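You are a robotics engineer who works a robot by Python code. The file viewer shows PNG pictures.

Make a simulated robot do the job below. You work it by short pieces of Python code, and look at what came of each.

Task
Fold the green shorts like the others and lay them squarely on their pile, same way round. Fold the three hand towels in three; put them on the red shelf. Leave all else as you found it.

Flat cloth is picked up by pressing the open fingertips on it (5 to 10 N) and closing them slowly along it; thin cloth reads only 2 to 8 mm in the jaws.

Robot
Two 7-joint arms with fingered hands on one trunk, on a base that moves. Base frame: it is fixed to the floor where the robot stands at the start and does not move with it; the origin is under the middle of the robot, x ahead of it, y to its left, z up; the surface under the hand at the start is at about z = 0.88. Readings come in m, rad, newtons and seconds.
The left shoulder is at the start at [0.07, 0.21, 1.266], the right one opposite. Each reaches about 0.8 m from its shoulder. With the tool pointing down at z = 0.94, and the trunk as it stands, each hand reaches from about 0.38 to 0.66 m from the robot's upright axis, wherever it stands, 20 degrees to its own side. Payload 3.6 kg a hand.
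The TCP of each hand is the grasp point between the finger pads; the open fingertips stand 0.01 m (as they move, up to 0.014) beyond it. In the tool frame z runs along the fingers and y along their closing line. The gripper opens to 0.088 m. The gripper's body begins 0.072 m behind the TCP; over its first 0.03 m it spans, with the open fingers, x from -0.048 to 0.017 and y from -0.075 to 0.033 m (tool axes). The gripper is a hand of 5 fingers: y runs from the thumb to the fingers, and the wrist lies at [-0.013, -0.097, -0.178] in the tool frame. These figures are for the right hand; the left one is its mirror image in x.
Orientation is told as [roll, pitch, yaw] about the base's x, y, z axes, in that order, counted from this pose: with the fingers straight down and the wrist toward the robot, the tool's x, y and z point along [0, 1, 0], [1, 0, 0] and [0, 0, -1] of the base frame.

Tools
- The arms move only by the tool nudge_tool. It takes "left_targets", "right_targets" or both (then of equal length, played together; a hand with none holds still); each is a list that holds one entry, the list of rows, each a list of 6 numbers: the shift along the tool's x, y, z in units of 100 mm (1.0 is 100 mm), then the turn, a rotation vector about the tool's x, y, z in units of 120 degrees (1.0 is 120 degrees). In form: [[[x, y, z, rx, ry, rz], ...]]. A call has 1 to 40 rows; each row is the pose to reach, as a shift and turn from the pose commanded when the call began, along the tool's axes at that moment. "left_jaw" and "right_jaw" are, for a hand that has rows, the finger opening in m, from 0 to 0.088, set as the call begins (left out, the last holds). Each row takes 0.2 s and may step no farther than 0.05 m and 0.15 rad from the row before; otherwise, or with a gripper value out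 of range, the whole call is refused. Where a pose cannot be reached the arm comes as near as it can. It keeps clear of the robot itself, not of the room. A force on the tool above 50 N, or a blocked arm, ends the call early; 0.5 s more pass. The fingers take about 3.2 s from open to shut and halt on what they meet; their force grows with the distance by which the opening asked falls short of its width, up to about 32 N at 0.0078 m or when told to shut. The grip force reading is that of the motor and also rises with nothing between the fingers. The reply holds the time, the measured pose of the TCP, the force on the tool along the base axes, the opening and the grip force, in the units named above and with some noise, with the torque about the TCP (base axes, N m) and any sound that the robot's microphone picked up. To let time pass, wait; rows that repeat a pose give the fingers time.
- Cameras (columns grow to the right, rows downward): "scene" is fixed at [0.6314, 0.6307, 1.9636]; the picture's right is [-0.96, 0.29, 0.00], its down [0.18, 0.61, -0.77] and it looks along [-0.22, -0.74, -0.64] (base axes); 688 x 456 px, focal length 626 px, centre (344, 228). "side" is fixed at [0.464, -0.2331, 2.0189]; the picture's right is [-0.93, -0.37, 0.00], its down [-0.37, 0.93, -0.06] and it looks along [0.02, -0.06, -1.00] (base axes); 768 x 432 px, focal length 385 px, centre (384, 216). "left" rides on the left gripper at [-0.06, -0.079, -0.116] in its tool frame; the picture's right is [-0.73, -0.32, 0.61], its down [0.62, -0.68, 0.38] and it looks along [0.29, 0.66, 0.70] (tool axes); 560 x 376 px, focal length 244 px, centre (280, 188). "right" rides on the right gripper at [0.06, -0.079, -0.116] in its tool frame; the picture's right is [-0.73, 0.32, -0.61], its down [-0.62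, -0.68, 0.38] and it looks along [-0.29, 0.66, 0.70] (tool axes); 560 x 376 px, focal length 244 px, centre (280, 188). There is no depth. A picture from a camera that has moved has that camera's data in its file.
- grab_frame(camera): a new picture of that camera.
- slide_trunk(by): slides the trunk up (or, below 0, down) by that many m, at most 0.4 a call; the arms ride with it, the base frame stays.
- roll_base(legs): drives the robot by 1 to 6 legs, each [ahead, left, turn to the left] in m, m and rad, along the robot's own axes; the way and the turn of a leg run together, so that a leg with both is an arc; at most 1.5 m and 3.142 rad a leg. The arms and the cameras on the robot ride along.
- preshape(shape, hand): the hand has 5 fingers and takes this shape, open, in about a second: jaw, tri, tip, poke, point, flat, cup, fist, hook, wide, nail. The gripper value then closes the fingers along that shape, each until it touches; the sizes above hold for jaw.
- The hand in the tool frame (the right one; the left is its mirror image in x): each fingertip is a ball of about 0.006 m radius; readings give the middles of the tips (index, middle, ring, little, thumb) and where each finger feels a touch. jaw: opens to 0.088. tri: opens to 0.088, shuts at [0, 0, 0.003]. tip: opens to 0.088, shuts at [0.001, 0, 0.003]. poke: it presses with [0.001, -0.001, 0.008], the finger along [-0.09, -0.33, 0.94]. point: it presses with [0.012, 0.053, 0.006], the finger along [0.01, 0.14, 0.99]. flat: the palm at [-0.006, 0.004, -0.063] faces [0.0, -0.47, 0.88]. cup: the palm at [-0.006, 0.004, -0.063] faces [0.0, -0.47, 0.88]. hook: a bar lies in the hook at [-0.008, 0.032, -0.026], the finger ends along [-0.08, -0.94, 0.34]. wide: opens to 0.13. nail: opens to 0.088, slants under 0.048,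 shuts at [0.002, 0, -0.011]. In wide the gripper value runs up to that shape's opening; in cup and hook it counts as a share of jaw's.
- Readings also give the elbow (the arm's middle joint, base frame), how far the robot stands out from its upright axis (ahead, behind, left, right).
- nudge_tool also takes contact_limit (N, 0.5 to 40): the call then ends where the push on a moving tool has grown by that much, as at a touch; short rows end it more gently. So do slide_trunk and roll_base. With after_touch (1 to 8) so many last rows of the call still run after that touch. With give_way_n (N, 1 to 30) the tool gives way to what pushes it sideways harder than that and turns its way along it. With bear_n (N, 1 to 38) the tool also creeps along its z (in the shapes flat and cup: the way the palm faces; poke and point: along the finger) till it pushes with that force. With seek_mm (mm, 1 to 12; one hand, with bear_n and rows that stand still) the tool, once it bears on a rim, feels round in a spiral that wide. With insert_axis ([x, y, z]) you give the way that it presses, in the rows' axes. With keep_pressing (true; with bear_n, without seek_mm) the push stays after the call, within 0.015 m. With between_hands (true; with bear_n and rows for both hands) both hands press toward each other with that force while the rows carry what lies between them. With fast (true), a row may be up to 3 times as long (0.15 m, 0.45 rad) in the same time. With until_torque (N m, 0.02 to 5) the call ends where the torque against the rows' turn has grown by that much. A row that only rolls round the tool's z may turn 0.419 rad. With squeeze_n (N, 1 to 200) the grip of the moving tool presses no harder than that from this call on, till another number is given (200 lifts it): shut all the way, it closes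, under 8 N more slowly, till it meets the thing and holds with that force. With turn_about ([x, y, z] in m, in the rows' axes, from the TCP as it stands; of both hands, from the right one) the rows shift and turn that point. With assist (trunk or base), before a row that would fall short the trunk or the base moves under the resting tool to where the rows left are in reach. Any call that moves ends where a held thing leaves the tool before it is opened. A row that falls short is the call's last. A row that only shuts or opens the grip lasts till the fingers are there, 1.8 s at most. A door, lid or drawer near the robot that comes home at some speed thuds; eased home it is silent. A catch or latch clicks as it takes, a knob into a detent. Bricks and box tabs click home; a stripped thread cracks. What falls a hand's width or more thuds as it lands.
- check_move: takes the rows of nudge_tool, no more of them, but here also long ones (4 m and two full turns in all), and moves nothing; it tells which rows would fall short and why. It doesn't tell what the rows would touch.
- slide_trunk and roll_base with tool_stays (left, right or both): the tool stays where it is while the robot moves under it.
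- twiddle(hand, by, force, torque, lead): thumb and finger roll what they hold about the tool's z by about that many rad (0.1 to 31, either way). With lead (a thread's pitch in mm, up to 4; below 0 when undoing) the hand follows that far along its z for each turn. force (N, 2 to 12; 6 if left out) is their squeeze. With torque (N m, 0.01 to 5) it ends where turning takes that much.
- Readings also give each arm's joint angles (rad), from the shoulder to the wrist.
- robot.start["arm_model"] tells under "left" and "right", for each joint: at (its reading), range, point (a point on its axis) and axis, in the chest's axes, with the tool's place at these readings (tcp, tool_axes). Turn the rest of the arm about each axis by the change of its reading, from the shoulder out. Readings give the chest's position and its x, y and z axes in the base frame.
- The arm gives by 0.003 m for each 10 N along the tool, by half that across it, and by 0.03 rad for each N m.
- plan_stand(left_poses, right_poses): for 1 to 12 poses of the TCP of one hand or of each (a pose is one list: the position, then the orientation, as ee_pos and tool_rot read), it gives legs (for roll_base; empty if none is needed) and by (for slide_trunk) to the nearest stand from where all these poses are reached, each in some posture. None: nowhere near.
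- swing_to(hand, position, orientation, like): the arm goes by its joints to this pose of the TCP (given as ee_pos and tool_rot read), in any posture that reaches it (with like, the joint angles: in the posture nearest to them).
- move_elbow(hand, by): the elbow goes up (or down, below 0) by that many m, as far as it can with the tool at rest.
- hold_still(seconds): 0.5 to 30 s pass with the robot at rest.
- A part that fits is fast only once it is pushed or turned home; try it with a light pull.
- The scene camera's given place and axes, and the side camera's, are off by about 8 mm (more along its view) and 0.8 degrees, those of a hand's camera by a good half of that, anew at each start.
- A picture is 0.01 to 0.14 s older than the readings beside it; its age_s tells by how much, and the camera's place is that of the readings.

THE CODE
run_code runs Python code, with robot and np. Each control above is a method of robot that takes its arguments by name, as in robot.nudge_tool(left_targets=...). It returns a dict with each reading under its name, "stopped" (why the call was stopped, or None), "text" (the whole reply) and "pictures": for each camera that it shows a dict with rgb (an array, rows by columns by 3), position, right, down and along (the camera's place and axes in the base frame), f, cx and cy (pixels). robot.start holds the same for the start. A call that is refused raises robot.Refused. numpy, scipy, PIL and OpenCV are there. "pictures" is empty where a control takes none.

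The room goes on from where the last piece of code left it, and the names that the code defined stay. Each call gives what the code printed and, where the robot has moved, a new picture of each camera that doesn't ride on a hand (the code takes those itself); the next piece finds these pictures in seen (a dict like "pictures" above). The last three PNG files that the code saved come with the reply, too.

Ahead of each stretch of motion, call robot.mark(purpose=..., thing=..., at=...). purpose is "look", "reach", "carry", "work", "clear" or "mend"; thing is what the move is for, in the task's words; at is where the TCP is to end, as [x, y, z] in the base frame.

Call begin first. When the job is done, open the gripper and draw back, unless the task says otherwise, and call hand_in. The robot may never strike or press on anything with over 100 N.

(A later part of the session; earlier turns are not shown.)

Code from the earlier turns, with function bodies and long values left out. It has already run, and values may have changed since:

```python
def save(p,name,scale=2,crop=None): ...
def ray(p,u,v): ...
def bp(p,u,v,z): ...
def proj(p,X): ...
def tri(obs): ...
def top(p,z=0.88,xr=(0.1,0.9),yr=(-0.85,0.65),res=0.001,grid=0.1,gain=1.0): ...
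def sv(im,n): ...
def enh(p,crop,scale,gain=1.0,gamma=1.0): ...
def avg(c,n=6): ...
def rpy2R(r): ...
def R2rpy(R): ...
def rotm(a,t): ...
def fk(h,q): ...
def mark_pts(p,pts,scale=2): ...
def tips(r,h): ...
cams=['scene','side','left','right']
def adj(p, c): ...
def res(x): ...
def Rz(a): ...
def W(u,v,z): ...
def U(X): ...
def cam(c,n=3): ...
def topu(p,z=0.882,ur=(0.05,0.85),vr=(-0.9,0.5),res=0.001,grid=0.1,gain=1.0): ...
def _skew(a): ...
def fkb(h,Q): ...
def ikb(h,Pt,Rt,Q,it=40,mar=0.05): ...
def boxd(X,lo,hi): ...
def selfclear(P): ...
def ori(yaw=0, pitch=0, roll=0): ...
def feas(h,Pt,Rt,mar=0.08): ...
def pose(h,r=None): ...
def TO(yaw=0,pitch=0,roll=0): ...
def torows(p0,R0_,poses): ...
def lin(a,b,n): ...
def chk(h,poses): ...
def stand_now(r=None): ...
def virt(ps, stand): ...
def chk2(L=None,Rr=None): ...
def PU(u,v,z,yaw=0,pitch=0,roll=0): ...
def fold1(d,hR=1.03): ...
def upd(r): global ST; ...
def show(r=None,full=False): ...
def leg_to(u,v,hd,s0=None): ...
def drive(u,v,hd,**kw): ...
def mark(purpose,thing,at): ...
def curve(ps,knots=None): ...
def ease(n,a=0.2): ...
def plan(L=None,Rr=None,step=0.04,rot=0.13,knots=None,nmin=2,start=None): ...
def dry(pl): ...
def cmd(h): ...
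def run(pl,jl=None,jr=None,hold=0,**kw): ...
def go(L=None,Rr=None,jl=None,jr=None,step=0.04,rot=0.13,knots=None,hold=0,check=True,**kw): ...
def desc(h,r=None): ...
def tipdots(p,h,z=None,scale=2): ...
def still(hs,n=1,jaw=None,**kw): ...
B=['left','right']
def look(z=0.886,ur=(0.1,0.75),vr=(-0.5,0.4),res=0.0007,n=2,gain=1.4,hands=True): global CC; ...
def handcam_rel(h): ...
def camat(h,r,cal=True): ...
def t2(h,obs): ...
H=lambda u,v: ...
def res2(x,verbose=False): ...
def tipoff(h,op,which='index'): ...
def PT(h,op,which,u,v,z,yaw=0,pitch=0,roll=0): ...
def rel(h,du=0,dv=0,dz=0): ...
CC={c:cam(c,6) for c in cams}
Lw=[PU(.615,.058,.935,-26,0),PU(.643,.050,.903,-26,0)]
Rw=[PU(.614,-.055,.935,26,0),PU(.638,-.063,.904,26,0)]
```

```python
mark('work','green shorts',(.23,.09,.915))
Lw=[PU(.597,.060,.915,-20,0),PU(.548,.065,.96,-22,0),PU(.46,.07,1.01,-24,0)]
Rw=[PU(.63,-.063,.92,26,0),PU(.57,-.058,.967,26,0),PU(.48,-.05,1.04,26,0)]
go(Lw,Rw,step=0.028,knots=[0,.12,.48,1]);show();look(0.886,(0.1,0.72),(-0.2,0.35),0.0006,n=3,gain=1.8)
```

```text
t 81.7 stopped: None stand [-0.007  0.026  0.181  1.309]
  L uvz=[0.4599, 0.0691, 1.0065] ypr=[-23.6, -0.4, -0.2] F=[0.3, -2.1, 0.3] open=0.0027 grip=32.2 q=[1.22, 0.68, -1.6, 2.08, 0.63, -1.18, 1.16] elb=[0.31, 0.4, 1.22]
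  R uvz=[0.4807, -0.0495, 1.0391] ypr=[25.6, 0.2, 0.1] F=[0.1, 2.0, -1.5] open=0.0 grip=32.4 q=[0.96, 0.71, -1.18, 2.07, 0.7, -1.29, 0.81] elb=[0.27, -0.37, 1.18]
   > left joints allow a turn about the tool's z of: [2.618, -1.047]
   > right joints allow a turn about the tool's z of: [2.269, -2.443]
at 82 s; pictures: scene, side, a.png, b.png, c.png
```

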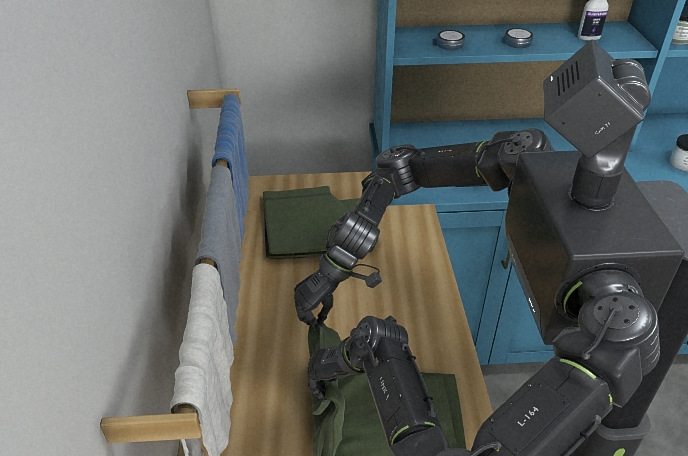

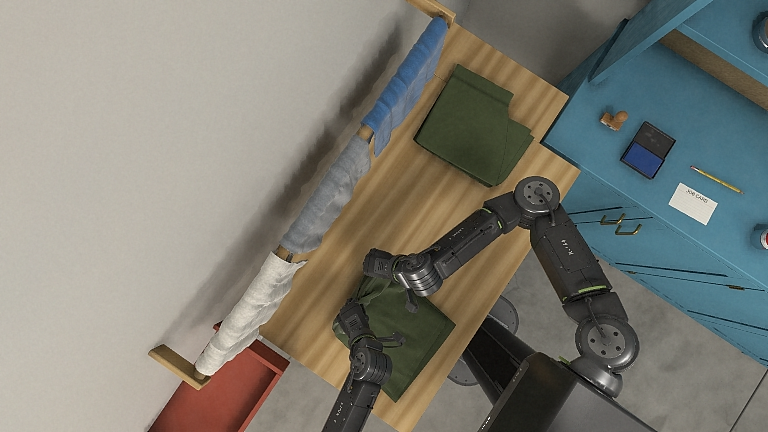

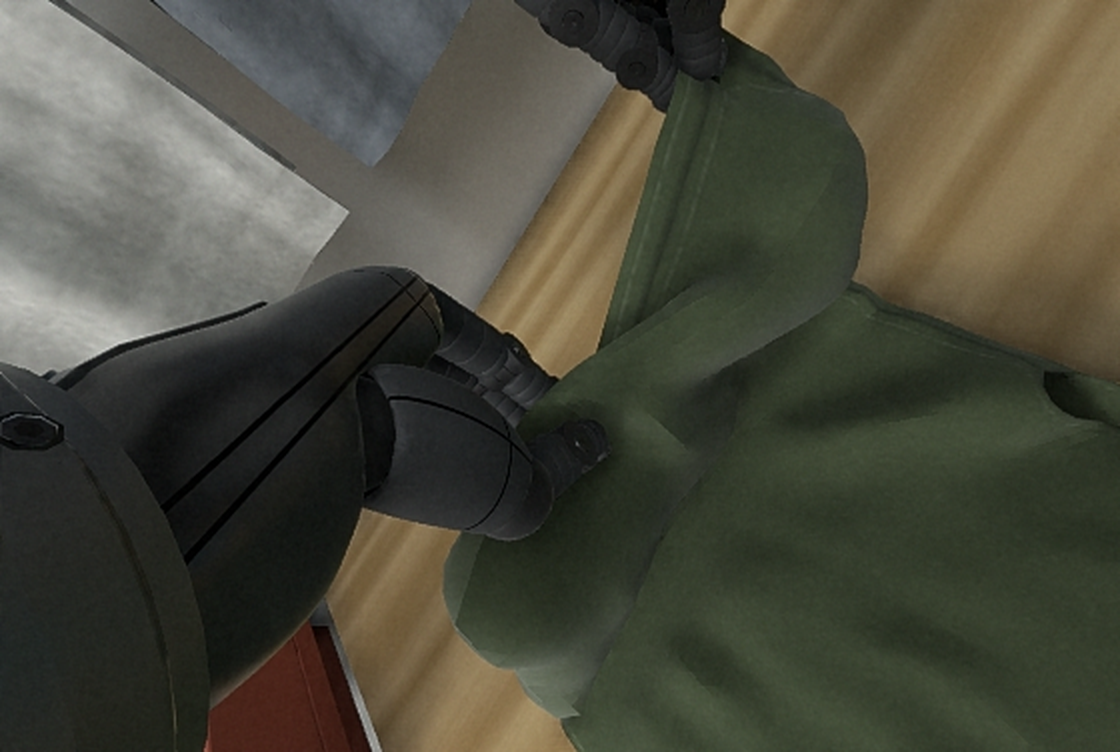

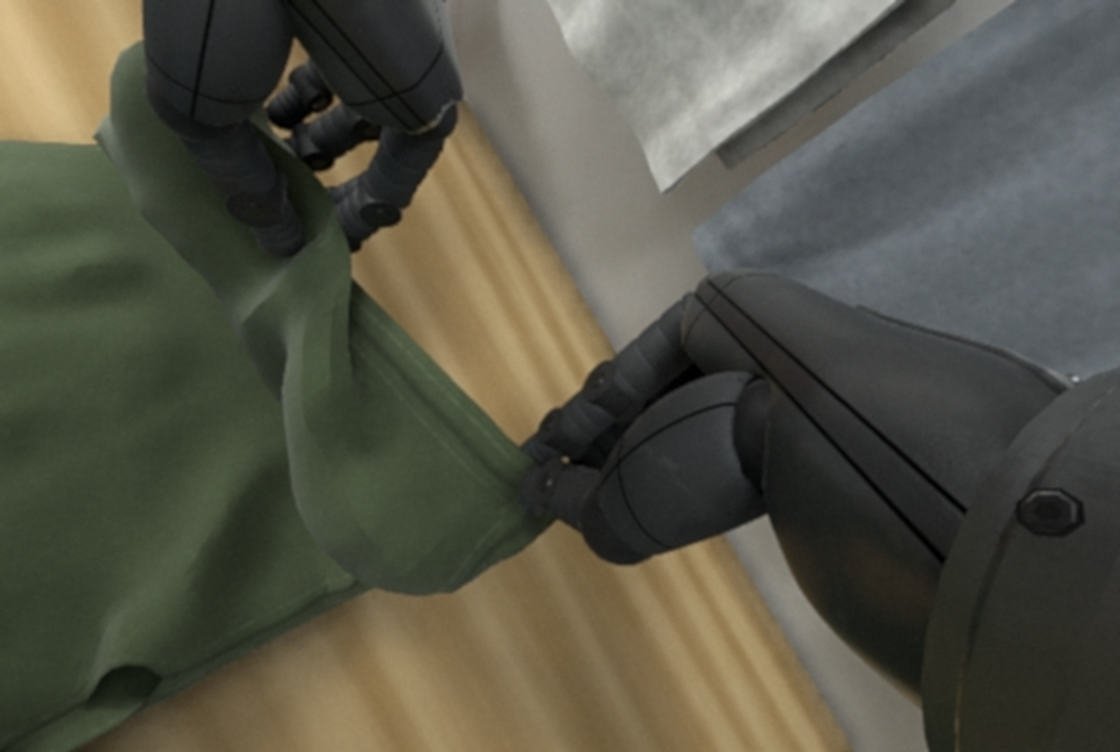

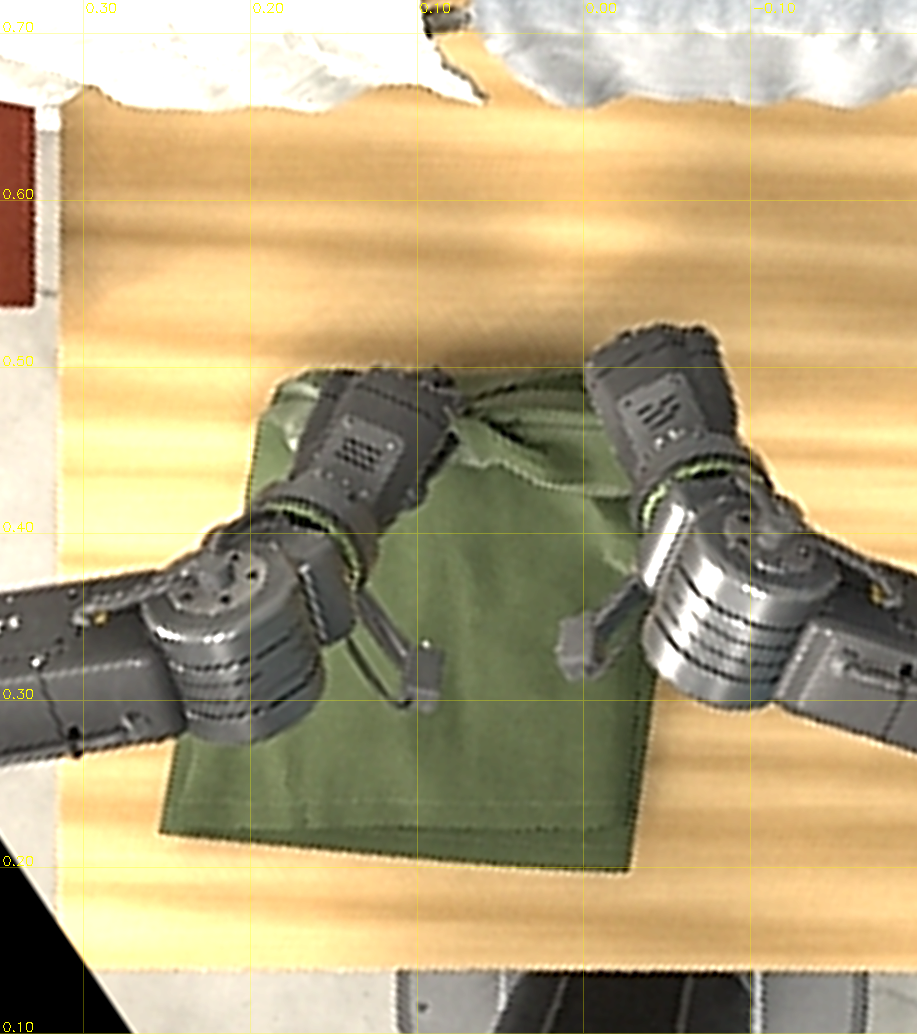

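```python
upd(robot.roll_base(legs=[[-0.17,0.015,0]]));show();look(0.886,(0.05,0.67),(-0.2,0.35),0.0006,n=3,gain=1.8)
```

```text
t 84.0 stopped: None stand [-0.176  0.036 -0.105  1.309]
  L uvz=[0.2901, 0.0848, 1.0058] ypr=[-23.6, -0.5, -0.3] F=[-0.4, -1.9, 0.4] open=0.0027 grip=31.7 q=[1.22, 0.68, -1.6, 2.08, 0.63, -1.18, 1.15] elb=[0.13, 0.42, 1.22]
  R uvz=[0.311, -0.0338, 1.0386] ypr=[25.7, 0.1, 0.2] F=[-0.1, 1.8, -1.3] open=0.0 grip=31.6 q=[0.96, 0.71, -1.18, 2.07, 0.7, -1.29, 0.81] elb=[0.1, -0.35, 1.18]
at 84 s; pictures: scene, side, a.png, b.png, c.png
```

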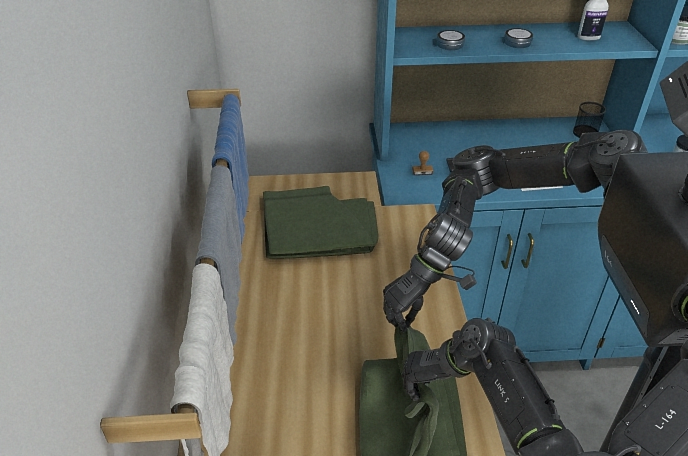

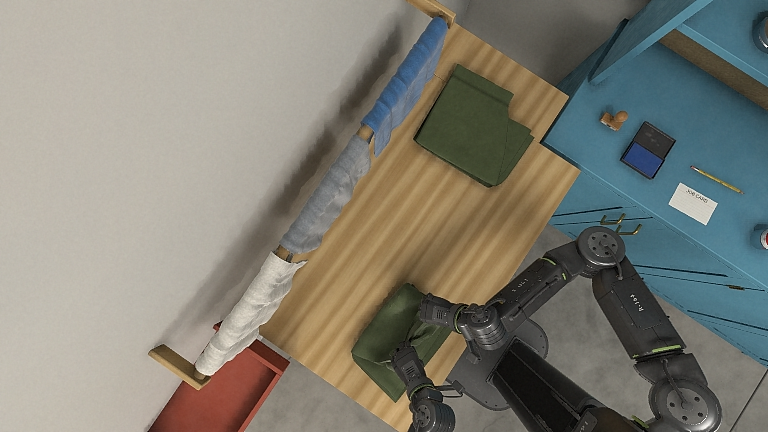

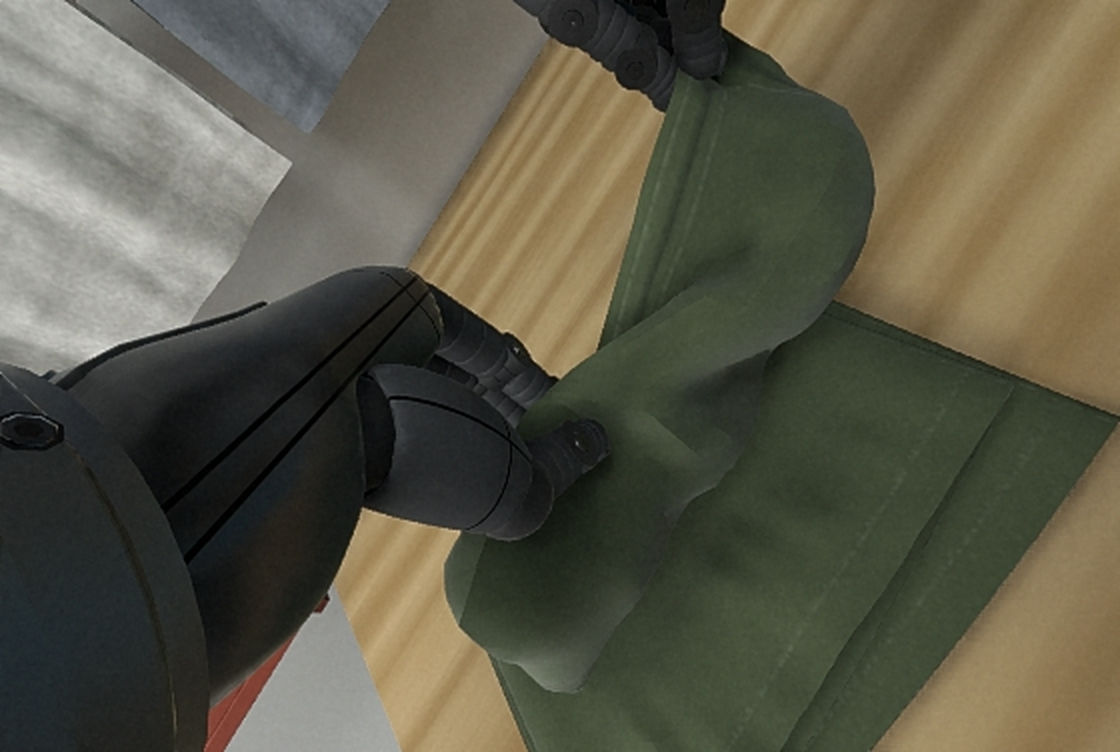

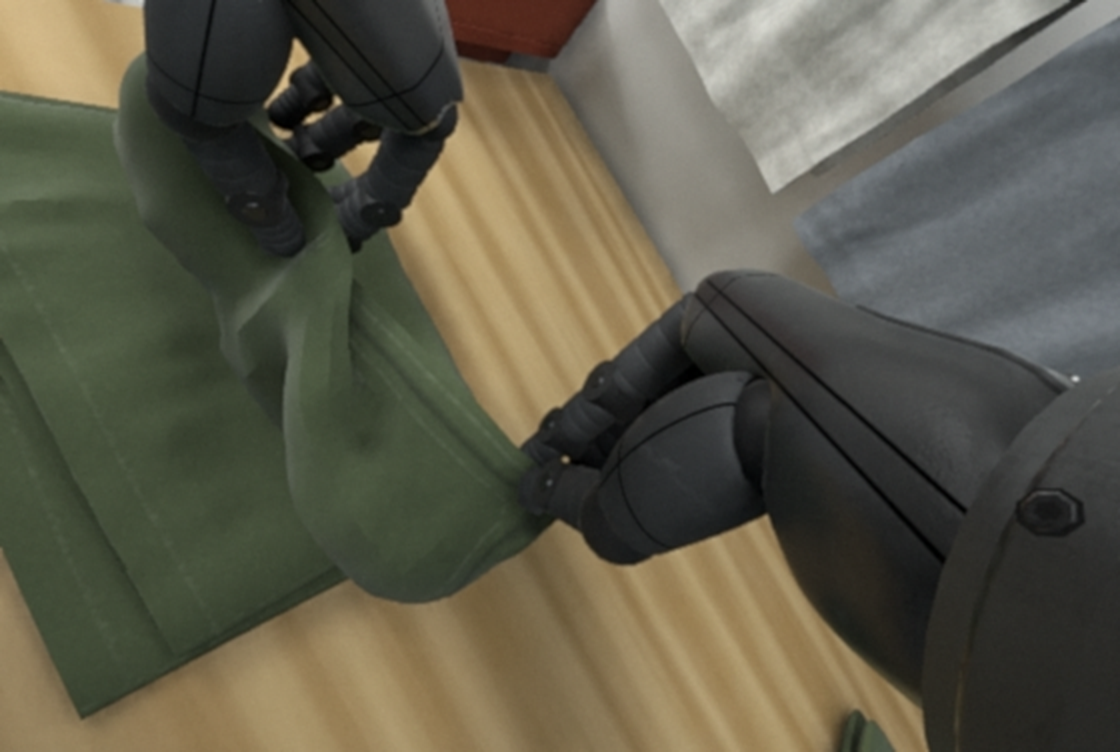

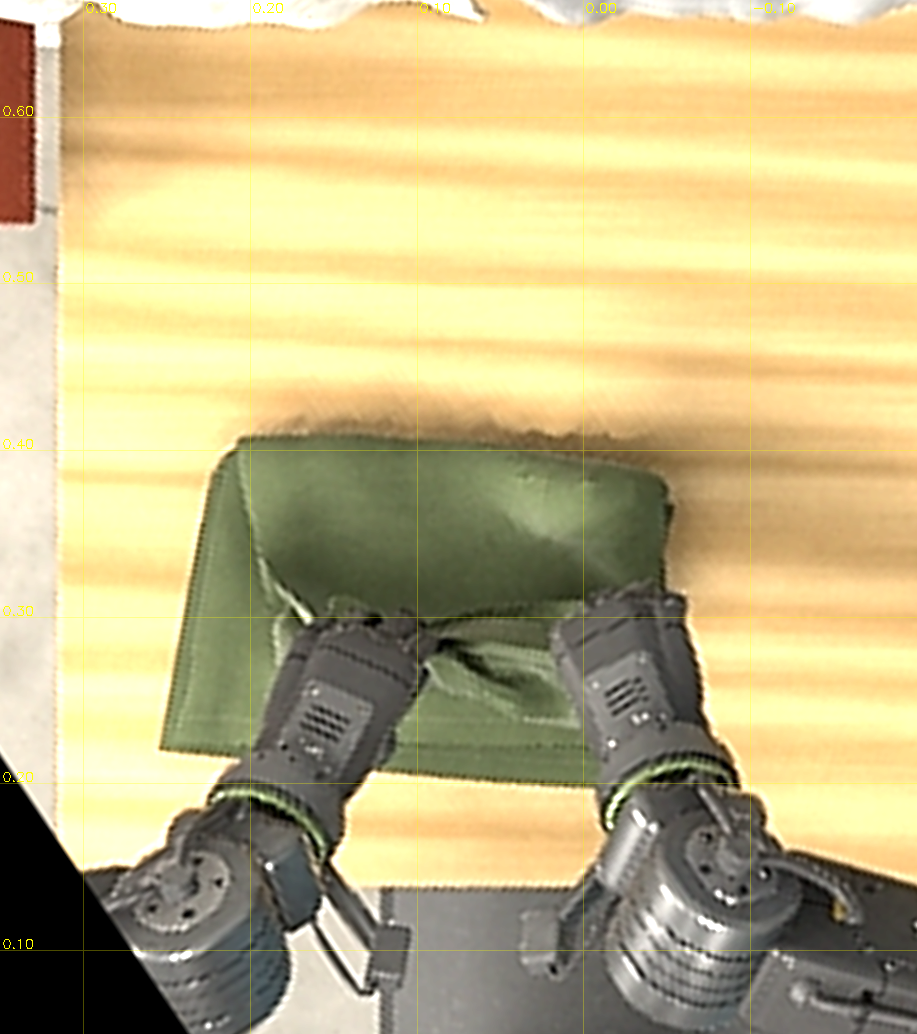

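```python
Lw=[PU(.258,.090,.965,-24,14),PU(.235,.092,.918,-24,28)]
Rw=[PU(.245,-.026,.98,26,14),PU(.19,-.018,.915,26,28)]
pl=plan(Lw,Rw,step=0.025);d=dry(pl);print(d)
if 'every' in d:
    run(pl);show();look(0.886,(0.05,0.67),(-0.2,0.35),0.0006,n=3,gain=1.8)
```

```text
8 rows: every row is in reach
t 86.2 stopped: None stand [-0.176  0.036 -0.105  1.31 ]
  L uvz=[0.2335, 0.0915, 0.9185] ypr=[-24.2, 27.9, -0.0] F=[-1.0, -1.2, 0.8] open=0.0022 grip=31.1 q=[0.72, 0.78, -1.71, 2.11, -0.57, -1.02, 1.62] elb=[0.05, 0.45, 1.13]
  R uvz=[0.1889, -0.0172, 0.915] ypr=[26.2, 28.0, -0.1] F=[2.8, 1.2, 1.0] open=0.0 grip=32.3 q=[0.3, 0.82, -1.36, 2.18, -0.67, -0.9, 1.39] elb=[-0.04, -0.38, 1.09]
   > left joints allow a turn about the tool's z of: [4.712, -1.396]
   > right joints allow a turn about the tool's z of: [1.571, -1.745]
at 86 s; pictures: scene, side, a.png, b.png, c.png
```

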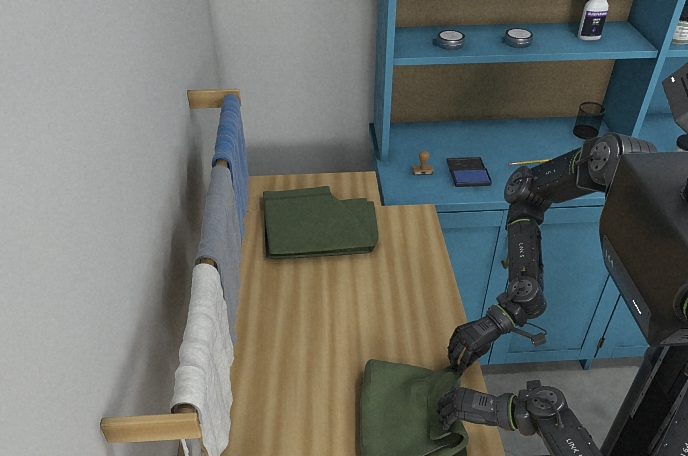

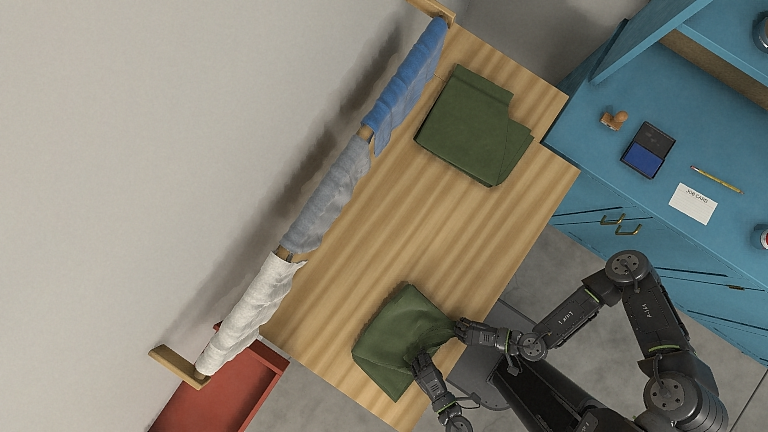

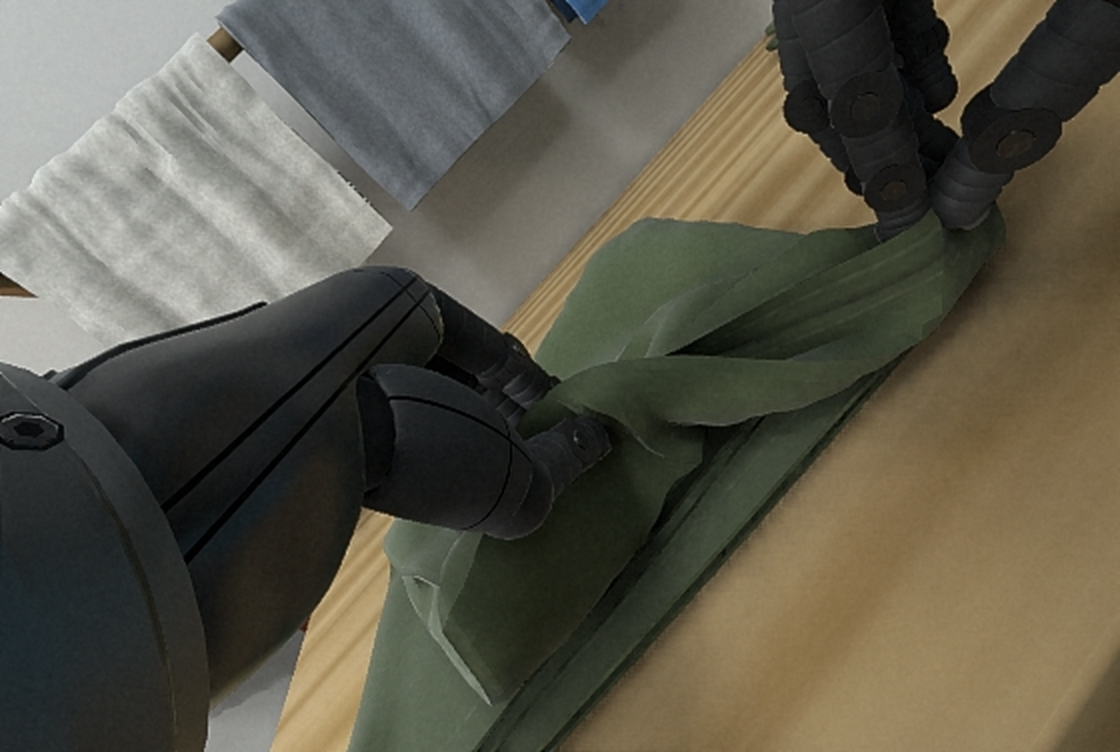

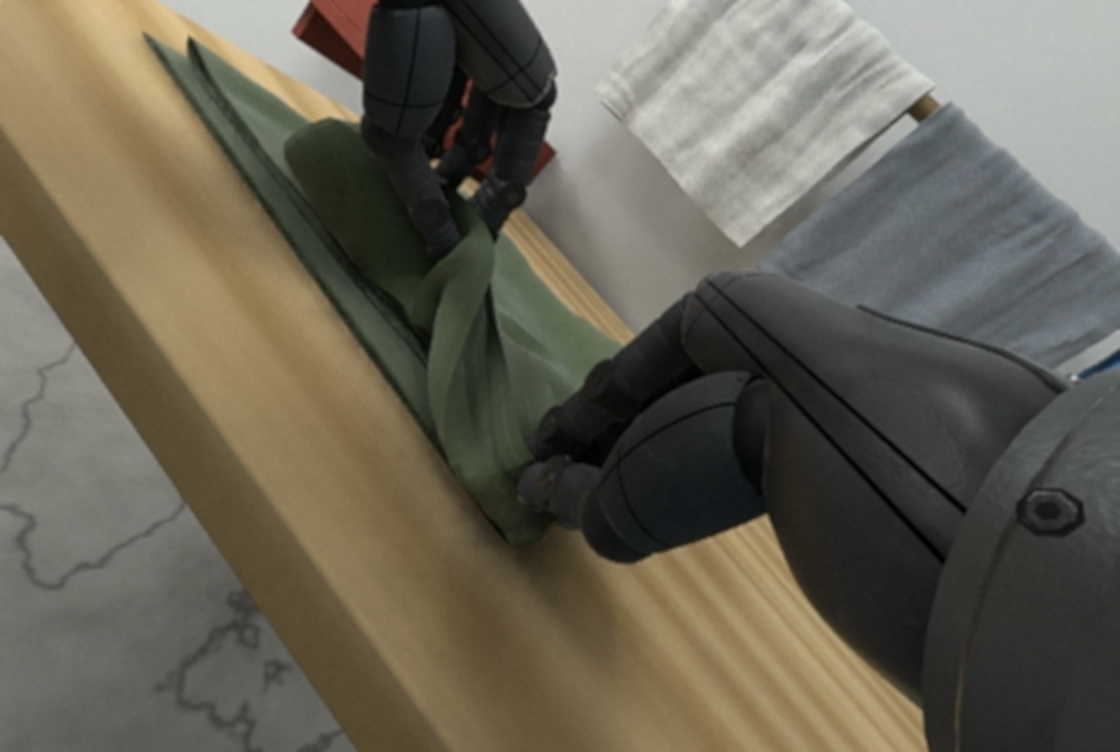

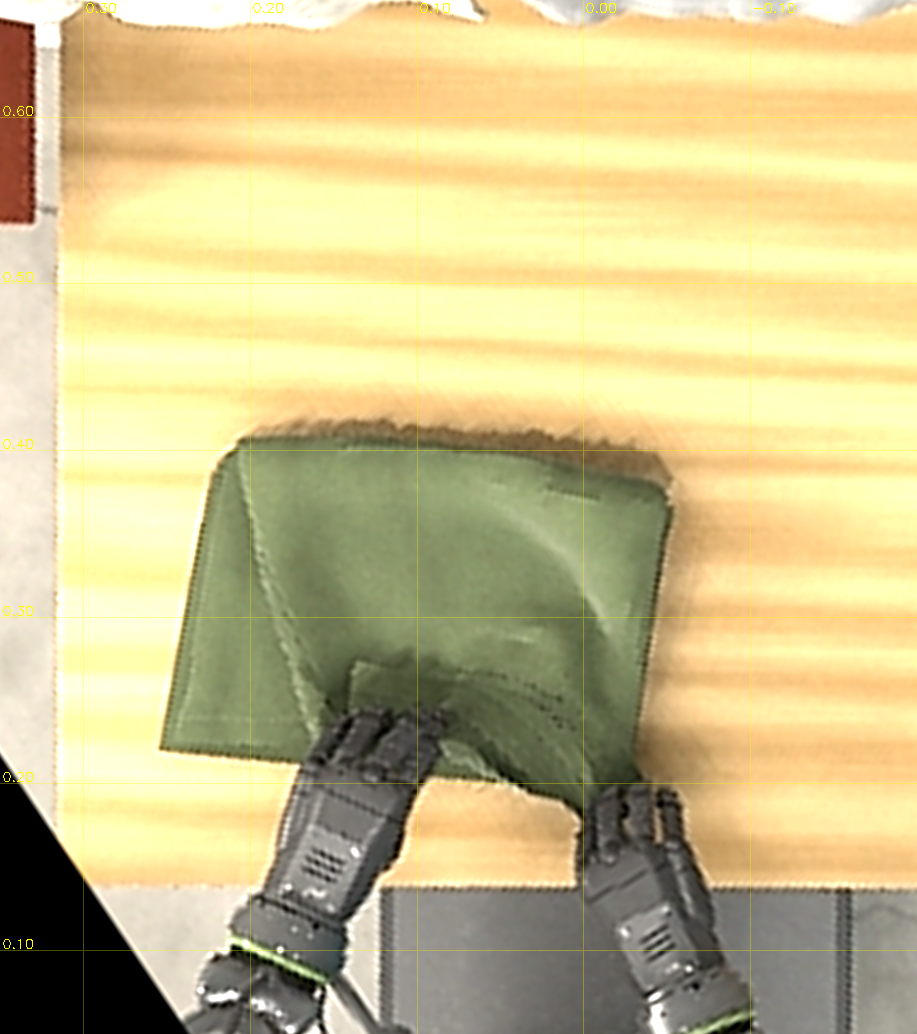

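```python
mark('clear','green shorts',(.22,.095,.98))
still(B,1,jaw=0.035)
Lw=[PU(.215,.096,.945,-24,24),PU(.215,.125,1.0,-22,12)]
Rw=[PU(.172,-.02,.94,26,24),PU(.19,-.06,1.0,24,12)]
go(Lw,Rw,jl=0.06,jr=0.06,step=0.025);show();look(0.89,(0.05,0.67),(-0.2,0.35),0.0006,n=4,gain=1.6)
```

```text
t 91.7 stopped: None stand [-0.176  0.036 -0.105  1.31 ]
  L uvz=[0.2141, 0.1251, 0.9998] ypr=[-22.1, 12.2, 0.0] F=[0.6, 0.0, 0.4] open=0.0607 grip=0.0 q=[0.96, 0.92, -1.63, 2.43, 0.09, -1.22, 1.34] elb=[0.06, 0.48, 1.19]
  R uvz=[0.1899, -0.0601, 1.0001] ypr=[24.1, 12.4, 0.0] F=[0.4, -0.3, -0.3] open=0.06 grip=0.0 q=[0.55, 0.97, -1.25, 2.5, 0.06, -1.2, 1.09] elb=[0.0, -0.41, 1.15]
   > left joints allow a turn about the tool's z of: [1.222, -0.175]
   > right joints allow a turn about the tool's z of: [0.175, -5.236]
at 92 s; pictures: scene, side, a.png, b.png, c.png
```

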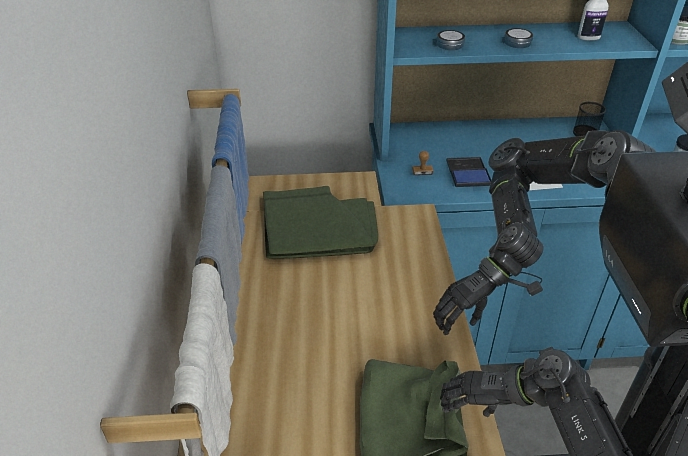

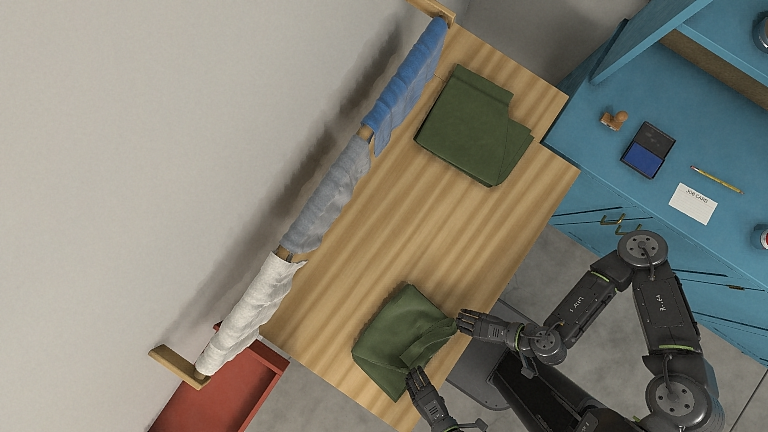

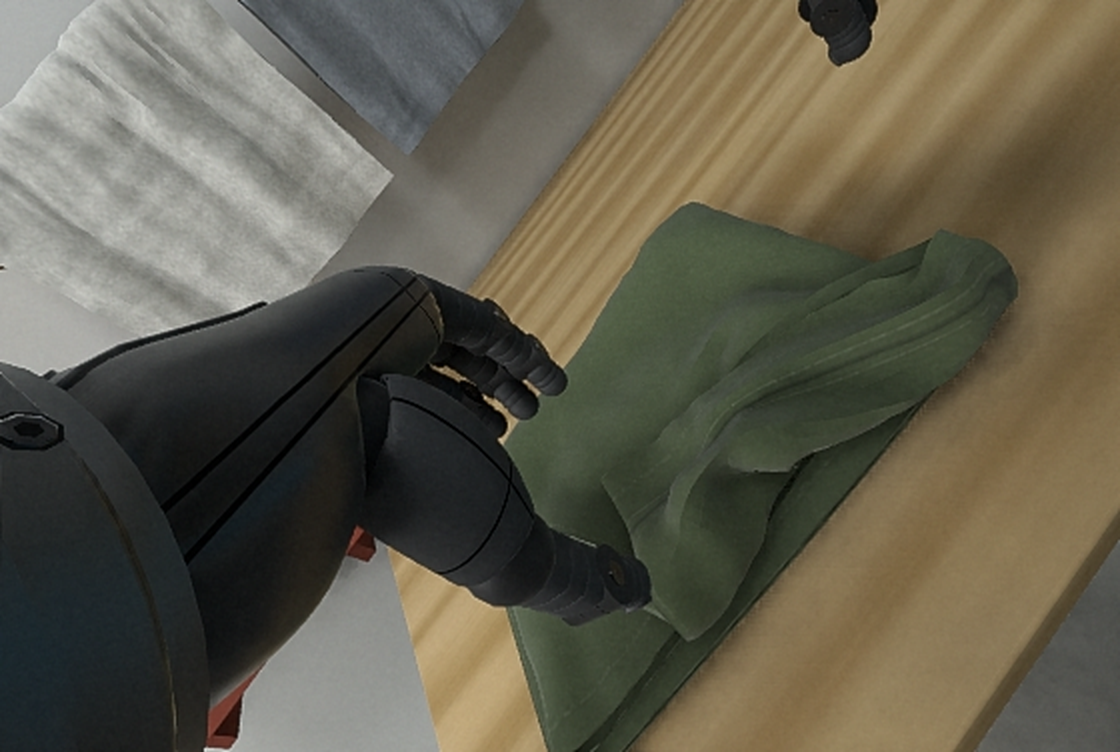

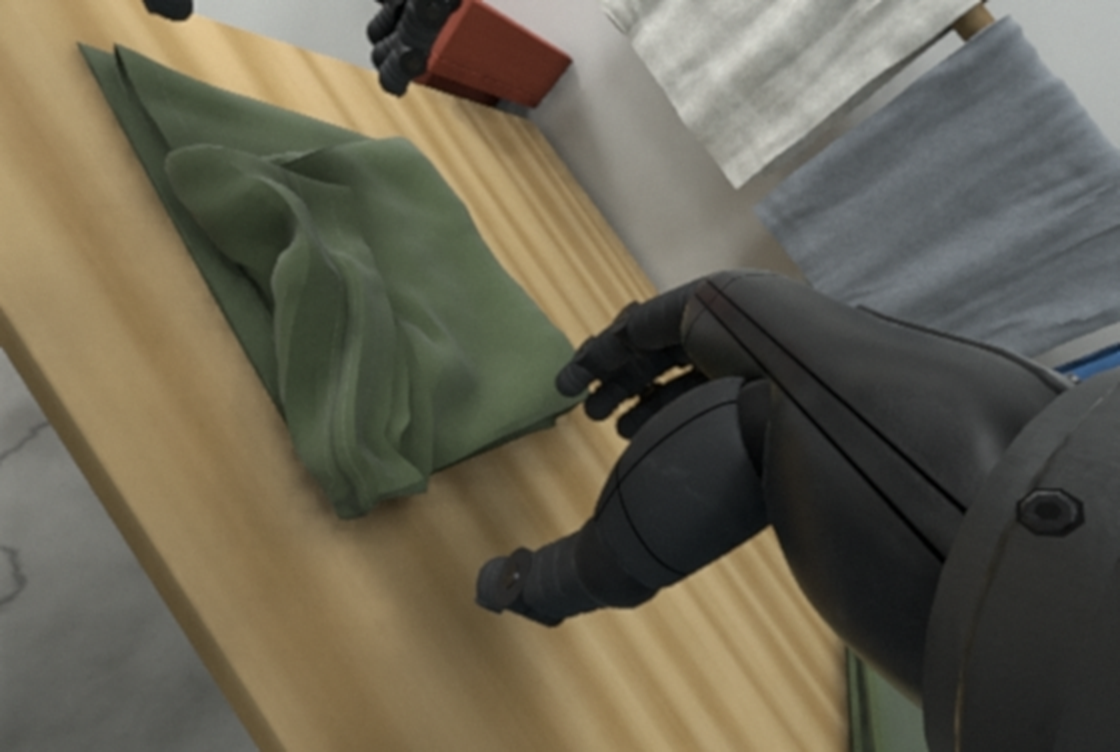

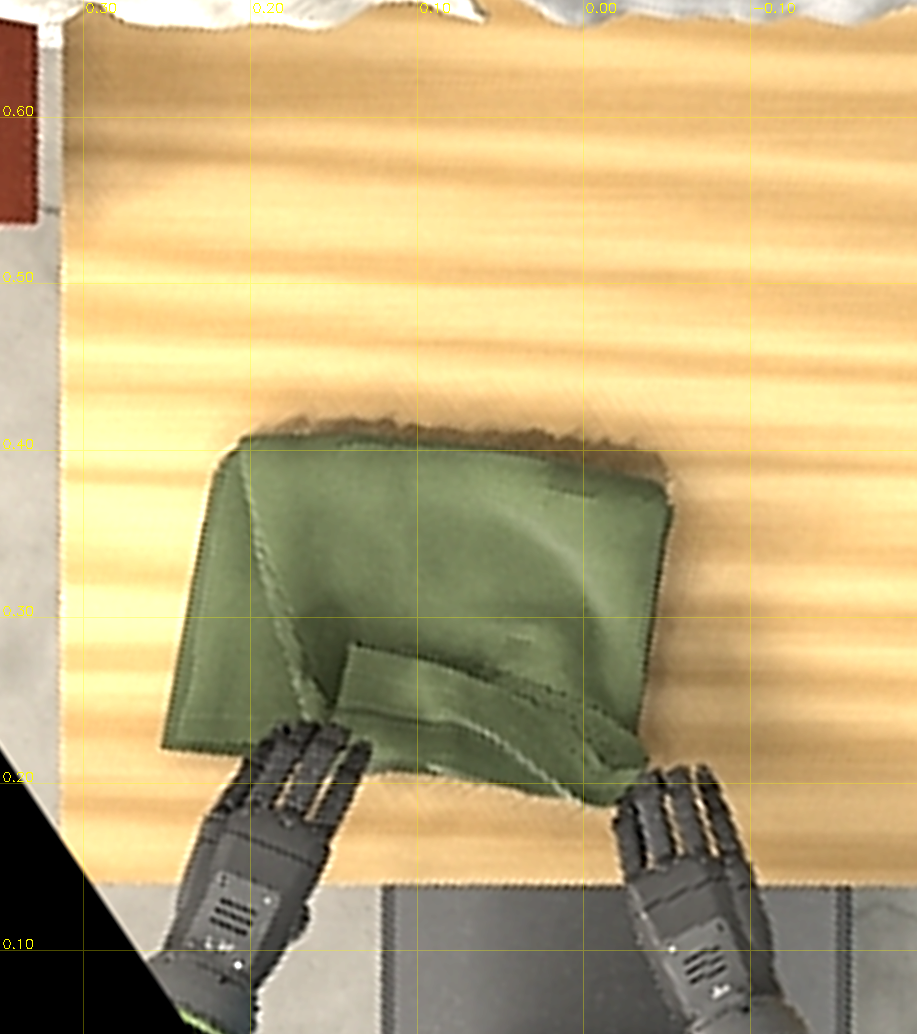

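```python
CC={c:cam(c,6) for c in cams}
sv(enh(CC['left'],(260,90,520,340),5,2.0),'a.png');sv(enh(CC['right'],(30,10,300,270),5,1.8),'b.png')
sv(np.hstack([topu(CC[c],0.90,(0.15,0.43),(-0.08,0.27),res=0.0007,grid=0.05,gain=2) for c in ['side','scene','left','right']]),'c.png')
sp=lambda u,v:tuple(proj(CC['side'],W(u,v,0.89)))
X,e=tri([(CC['left'],603/2,474/2),(CC['side'],*sp(.283,.139))]);print('corner',U(X),e)
X,e=tri([(CC['left'],693/2,203/2),(CC['right'],585/2,392/2)]);print('fold corner',U(X),e)
```

```text
corner [0.28805209 0.13089165 0.91678514] [0.0017699169847248239, 0.0017699169847246964]
fold corner [ 0.37155581 -0.04760201  0.91738859] [0.0010260803568868597, 0.0010260803568872044]
at 92 s; pictures: a.png, b.png
```

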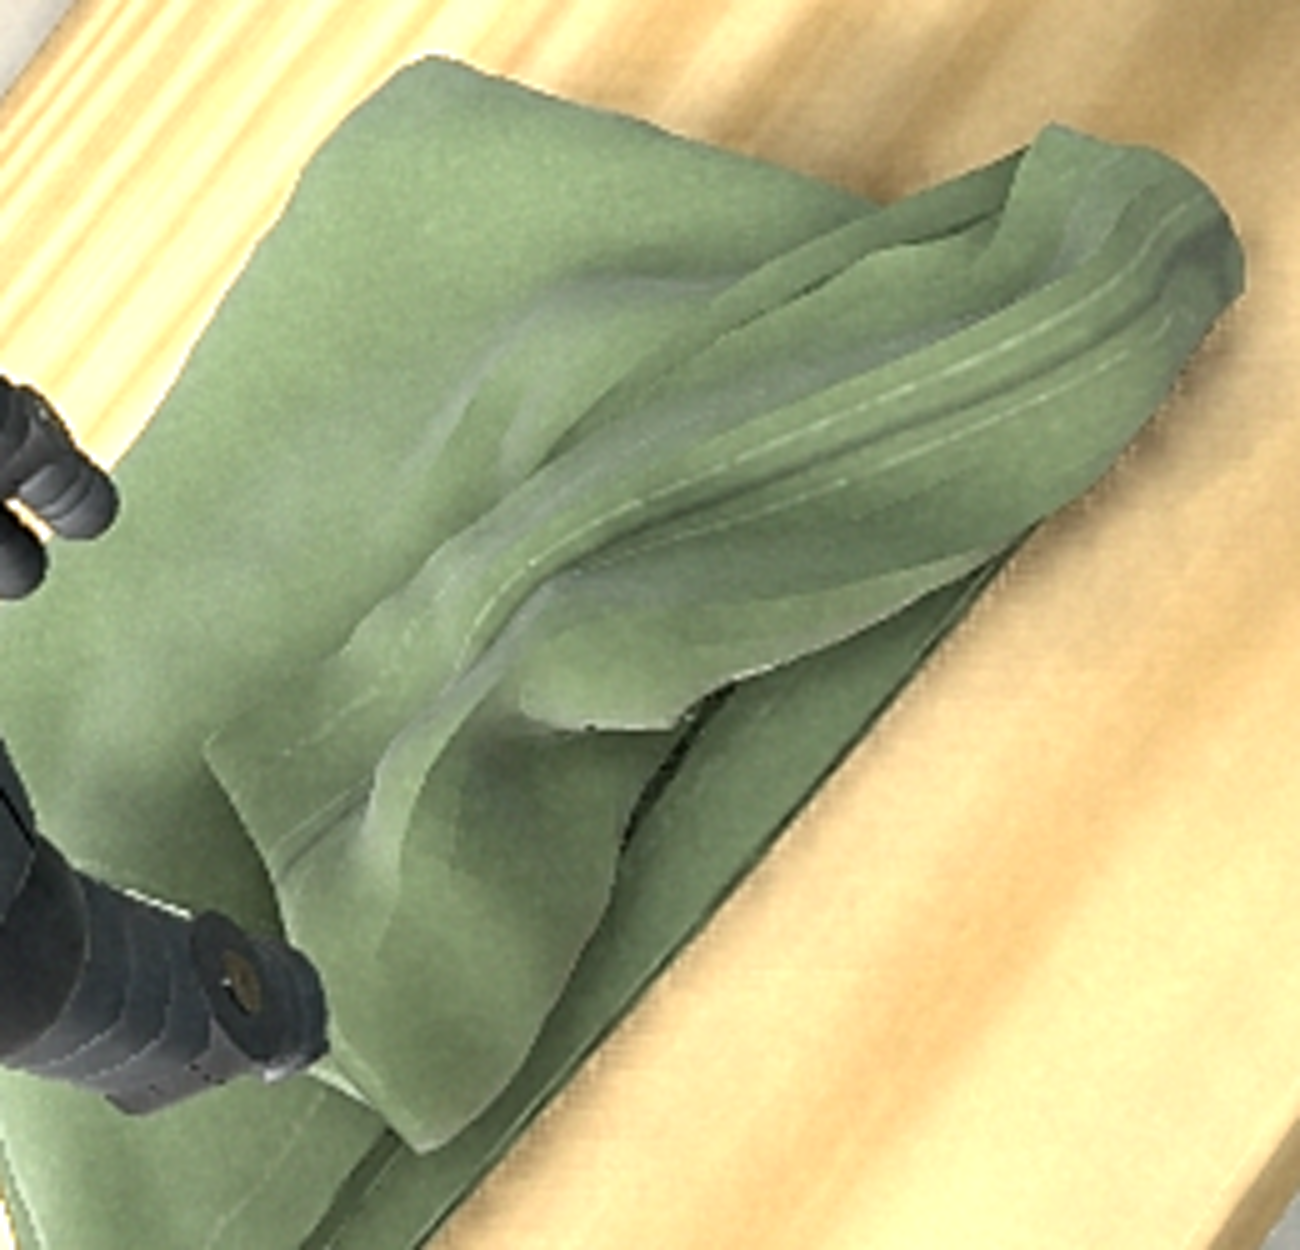

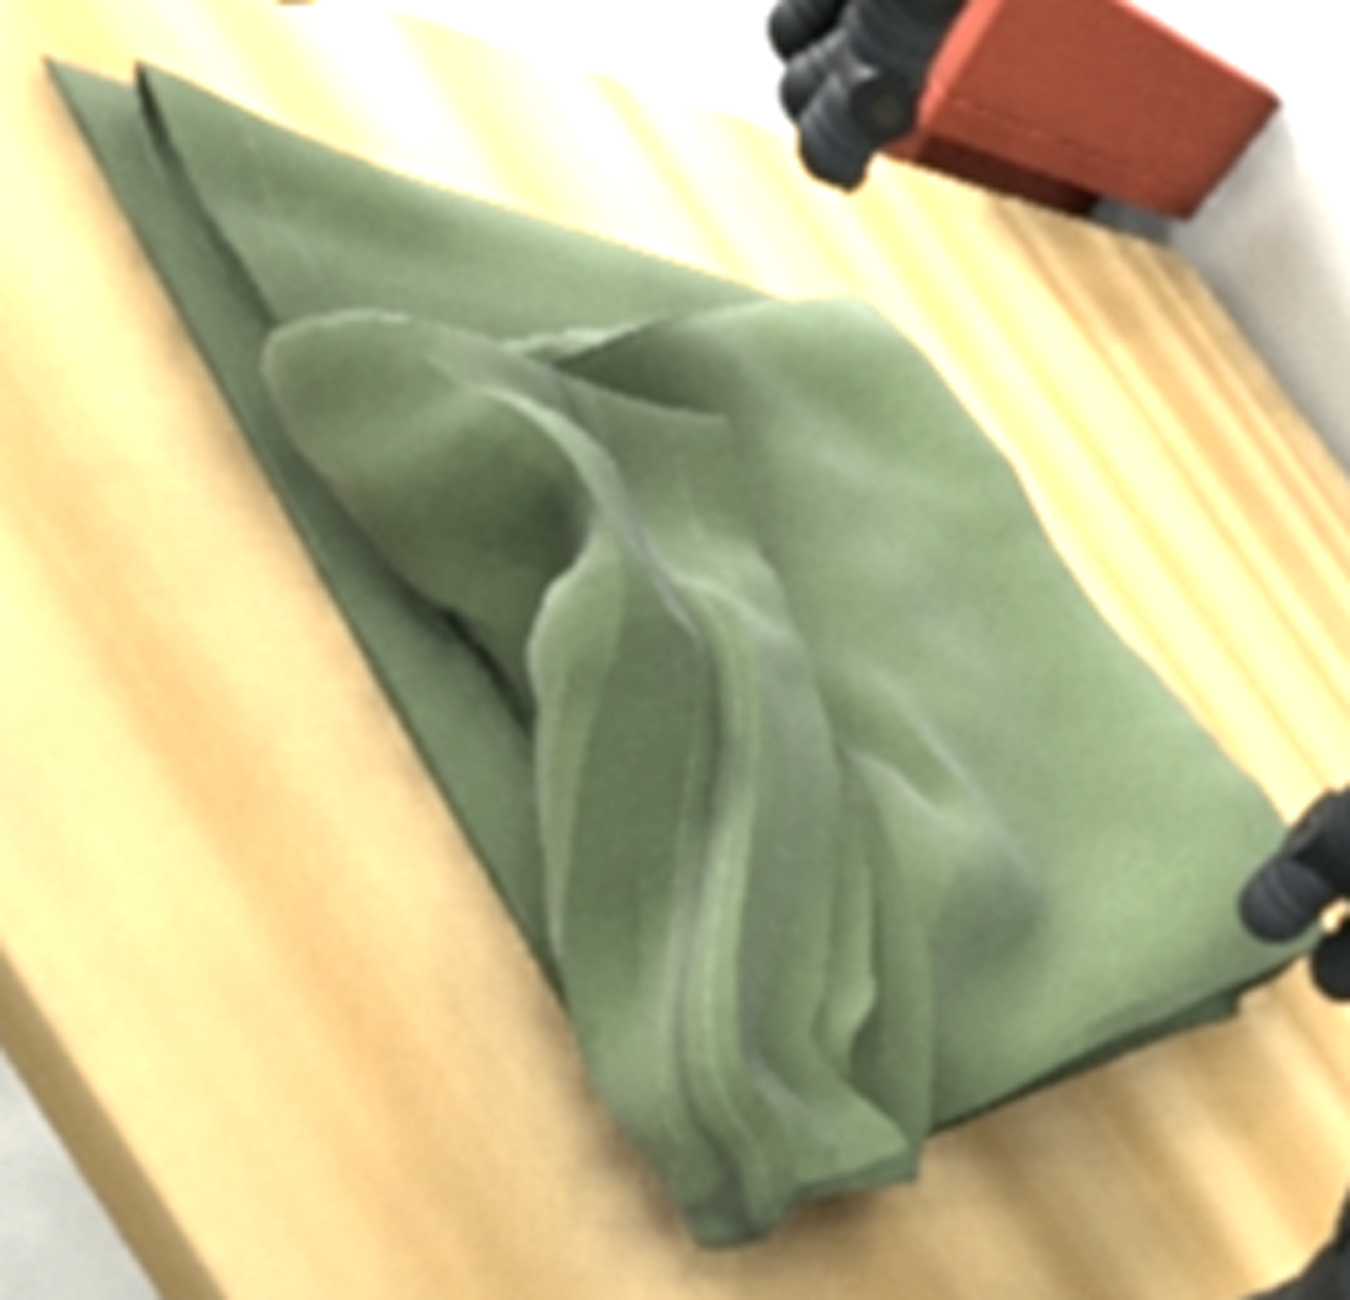

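```python
mark('mend','green shorts',(.14,.14,.91))
oL=(-35,-8);oR=(35,-8)
L_=lambda u,v,z:PT('left',.06,'index',u,v,z,*oL);R_=lambda u,v,z:PT('right',.06,'index',u,v,z,*oR)
Lw=[L_(.30,.09,.95),L_(.305,.088,.906),L_(.29,.09,.901),L_(.225,.10,.900)]
Rw=[R_(.258,-.004,.95),R_(.262,-.004,.904),R_(.25,-.003,.898),R_(.20,.002,.897)]
pl=plan(Lw,Rw,step=0.022,knots=[0,.28,.52,.62,1])
ext={'left':pl['left']+[L_(.165,.11,.897),L_(.15,.11,.94)],'right':pl['right']+[R_(.16,.005,.896),R_(.145,.005,.94)]}
print(dry(ext));print([U(p).round(3) for p,R in [ext['left'][-2],ext['right'][-2]]])
```

```text
17 rows: every row is in reach
[array([0.139, 0.134, 0.906]), array([ 0.134, -0.019,  0.905])]
at 92 s; pictures: scene, side
```

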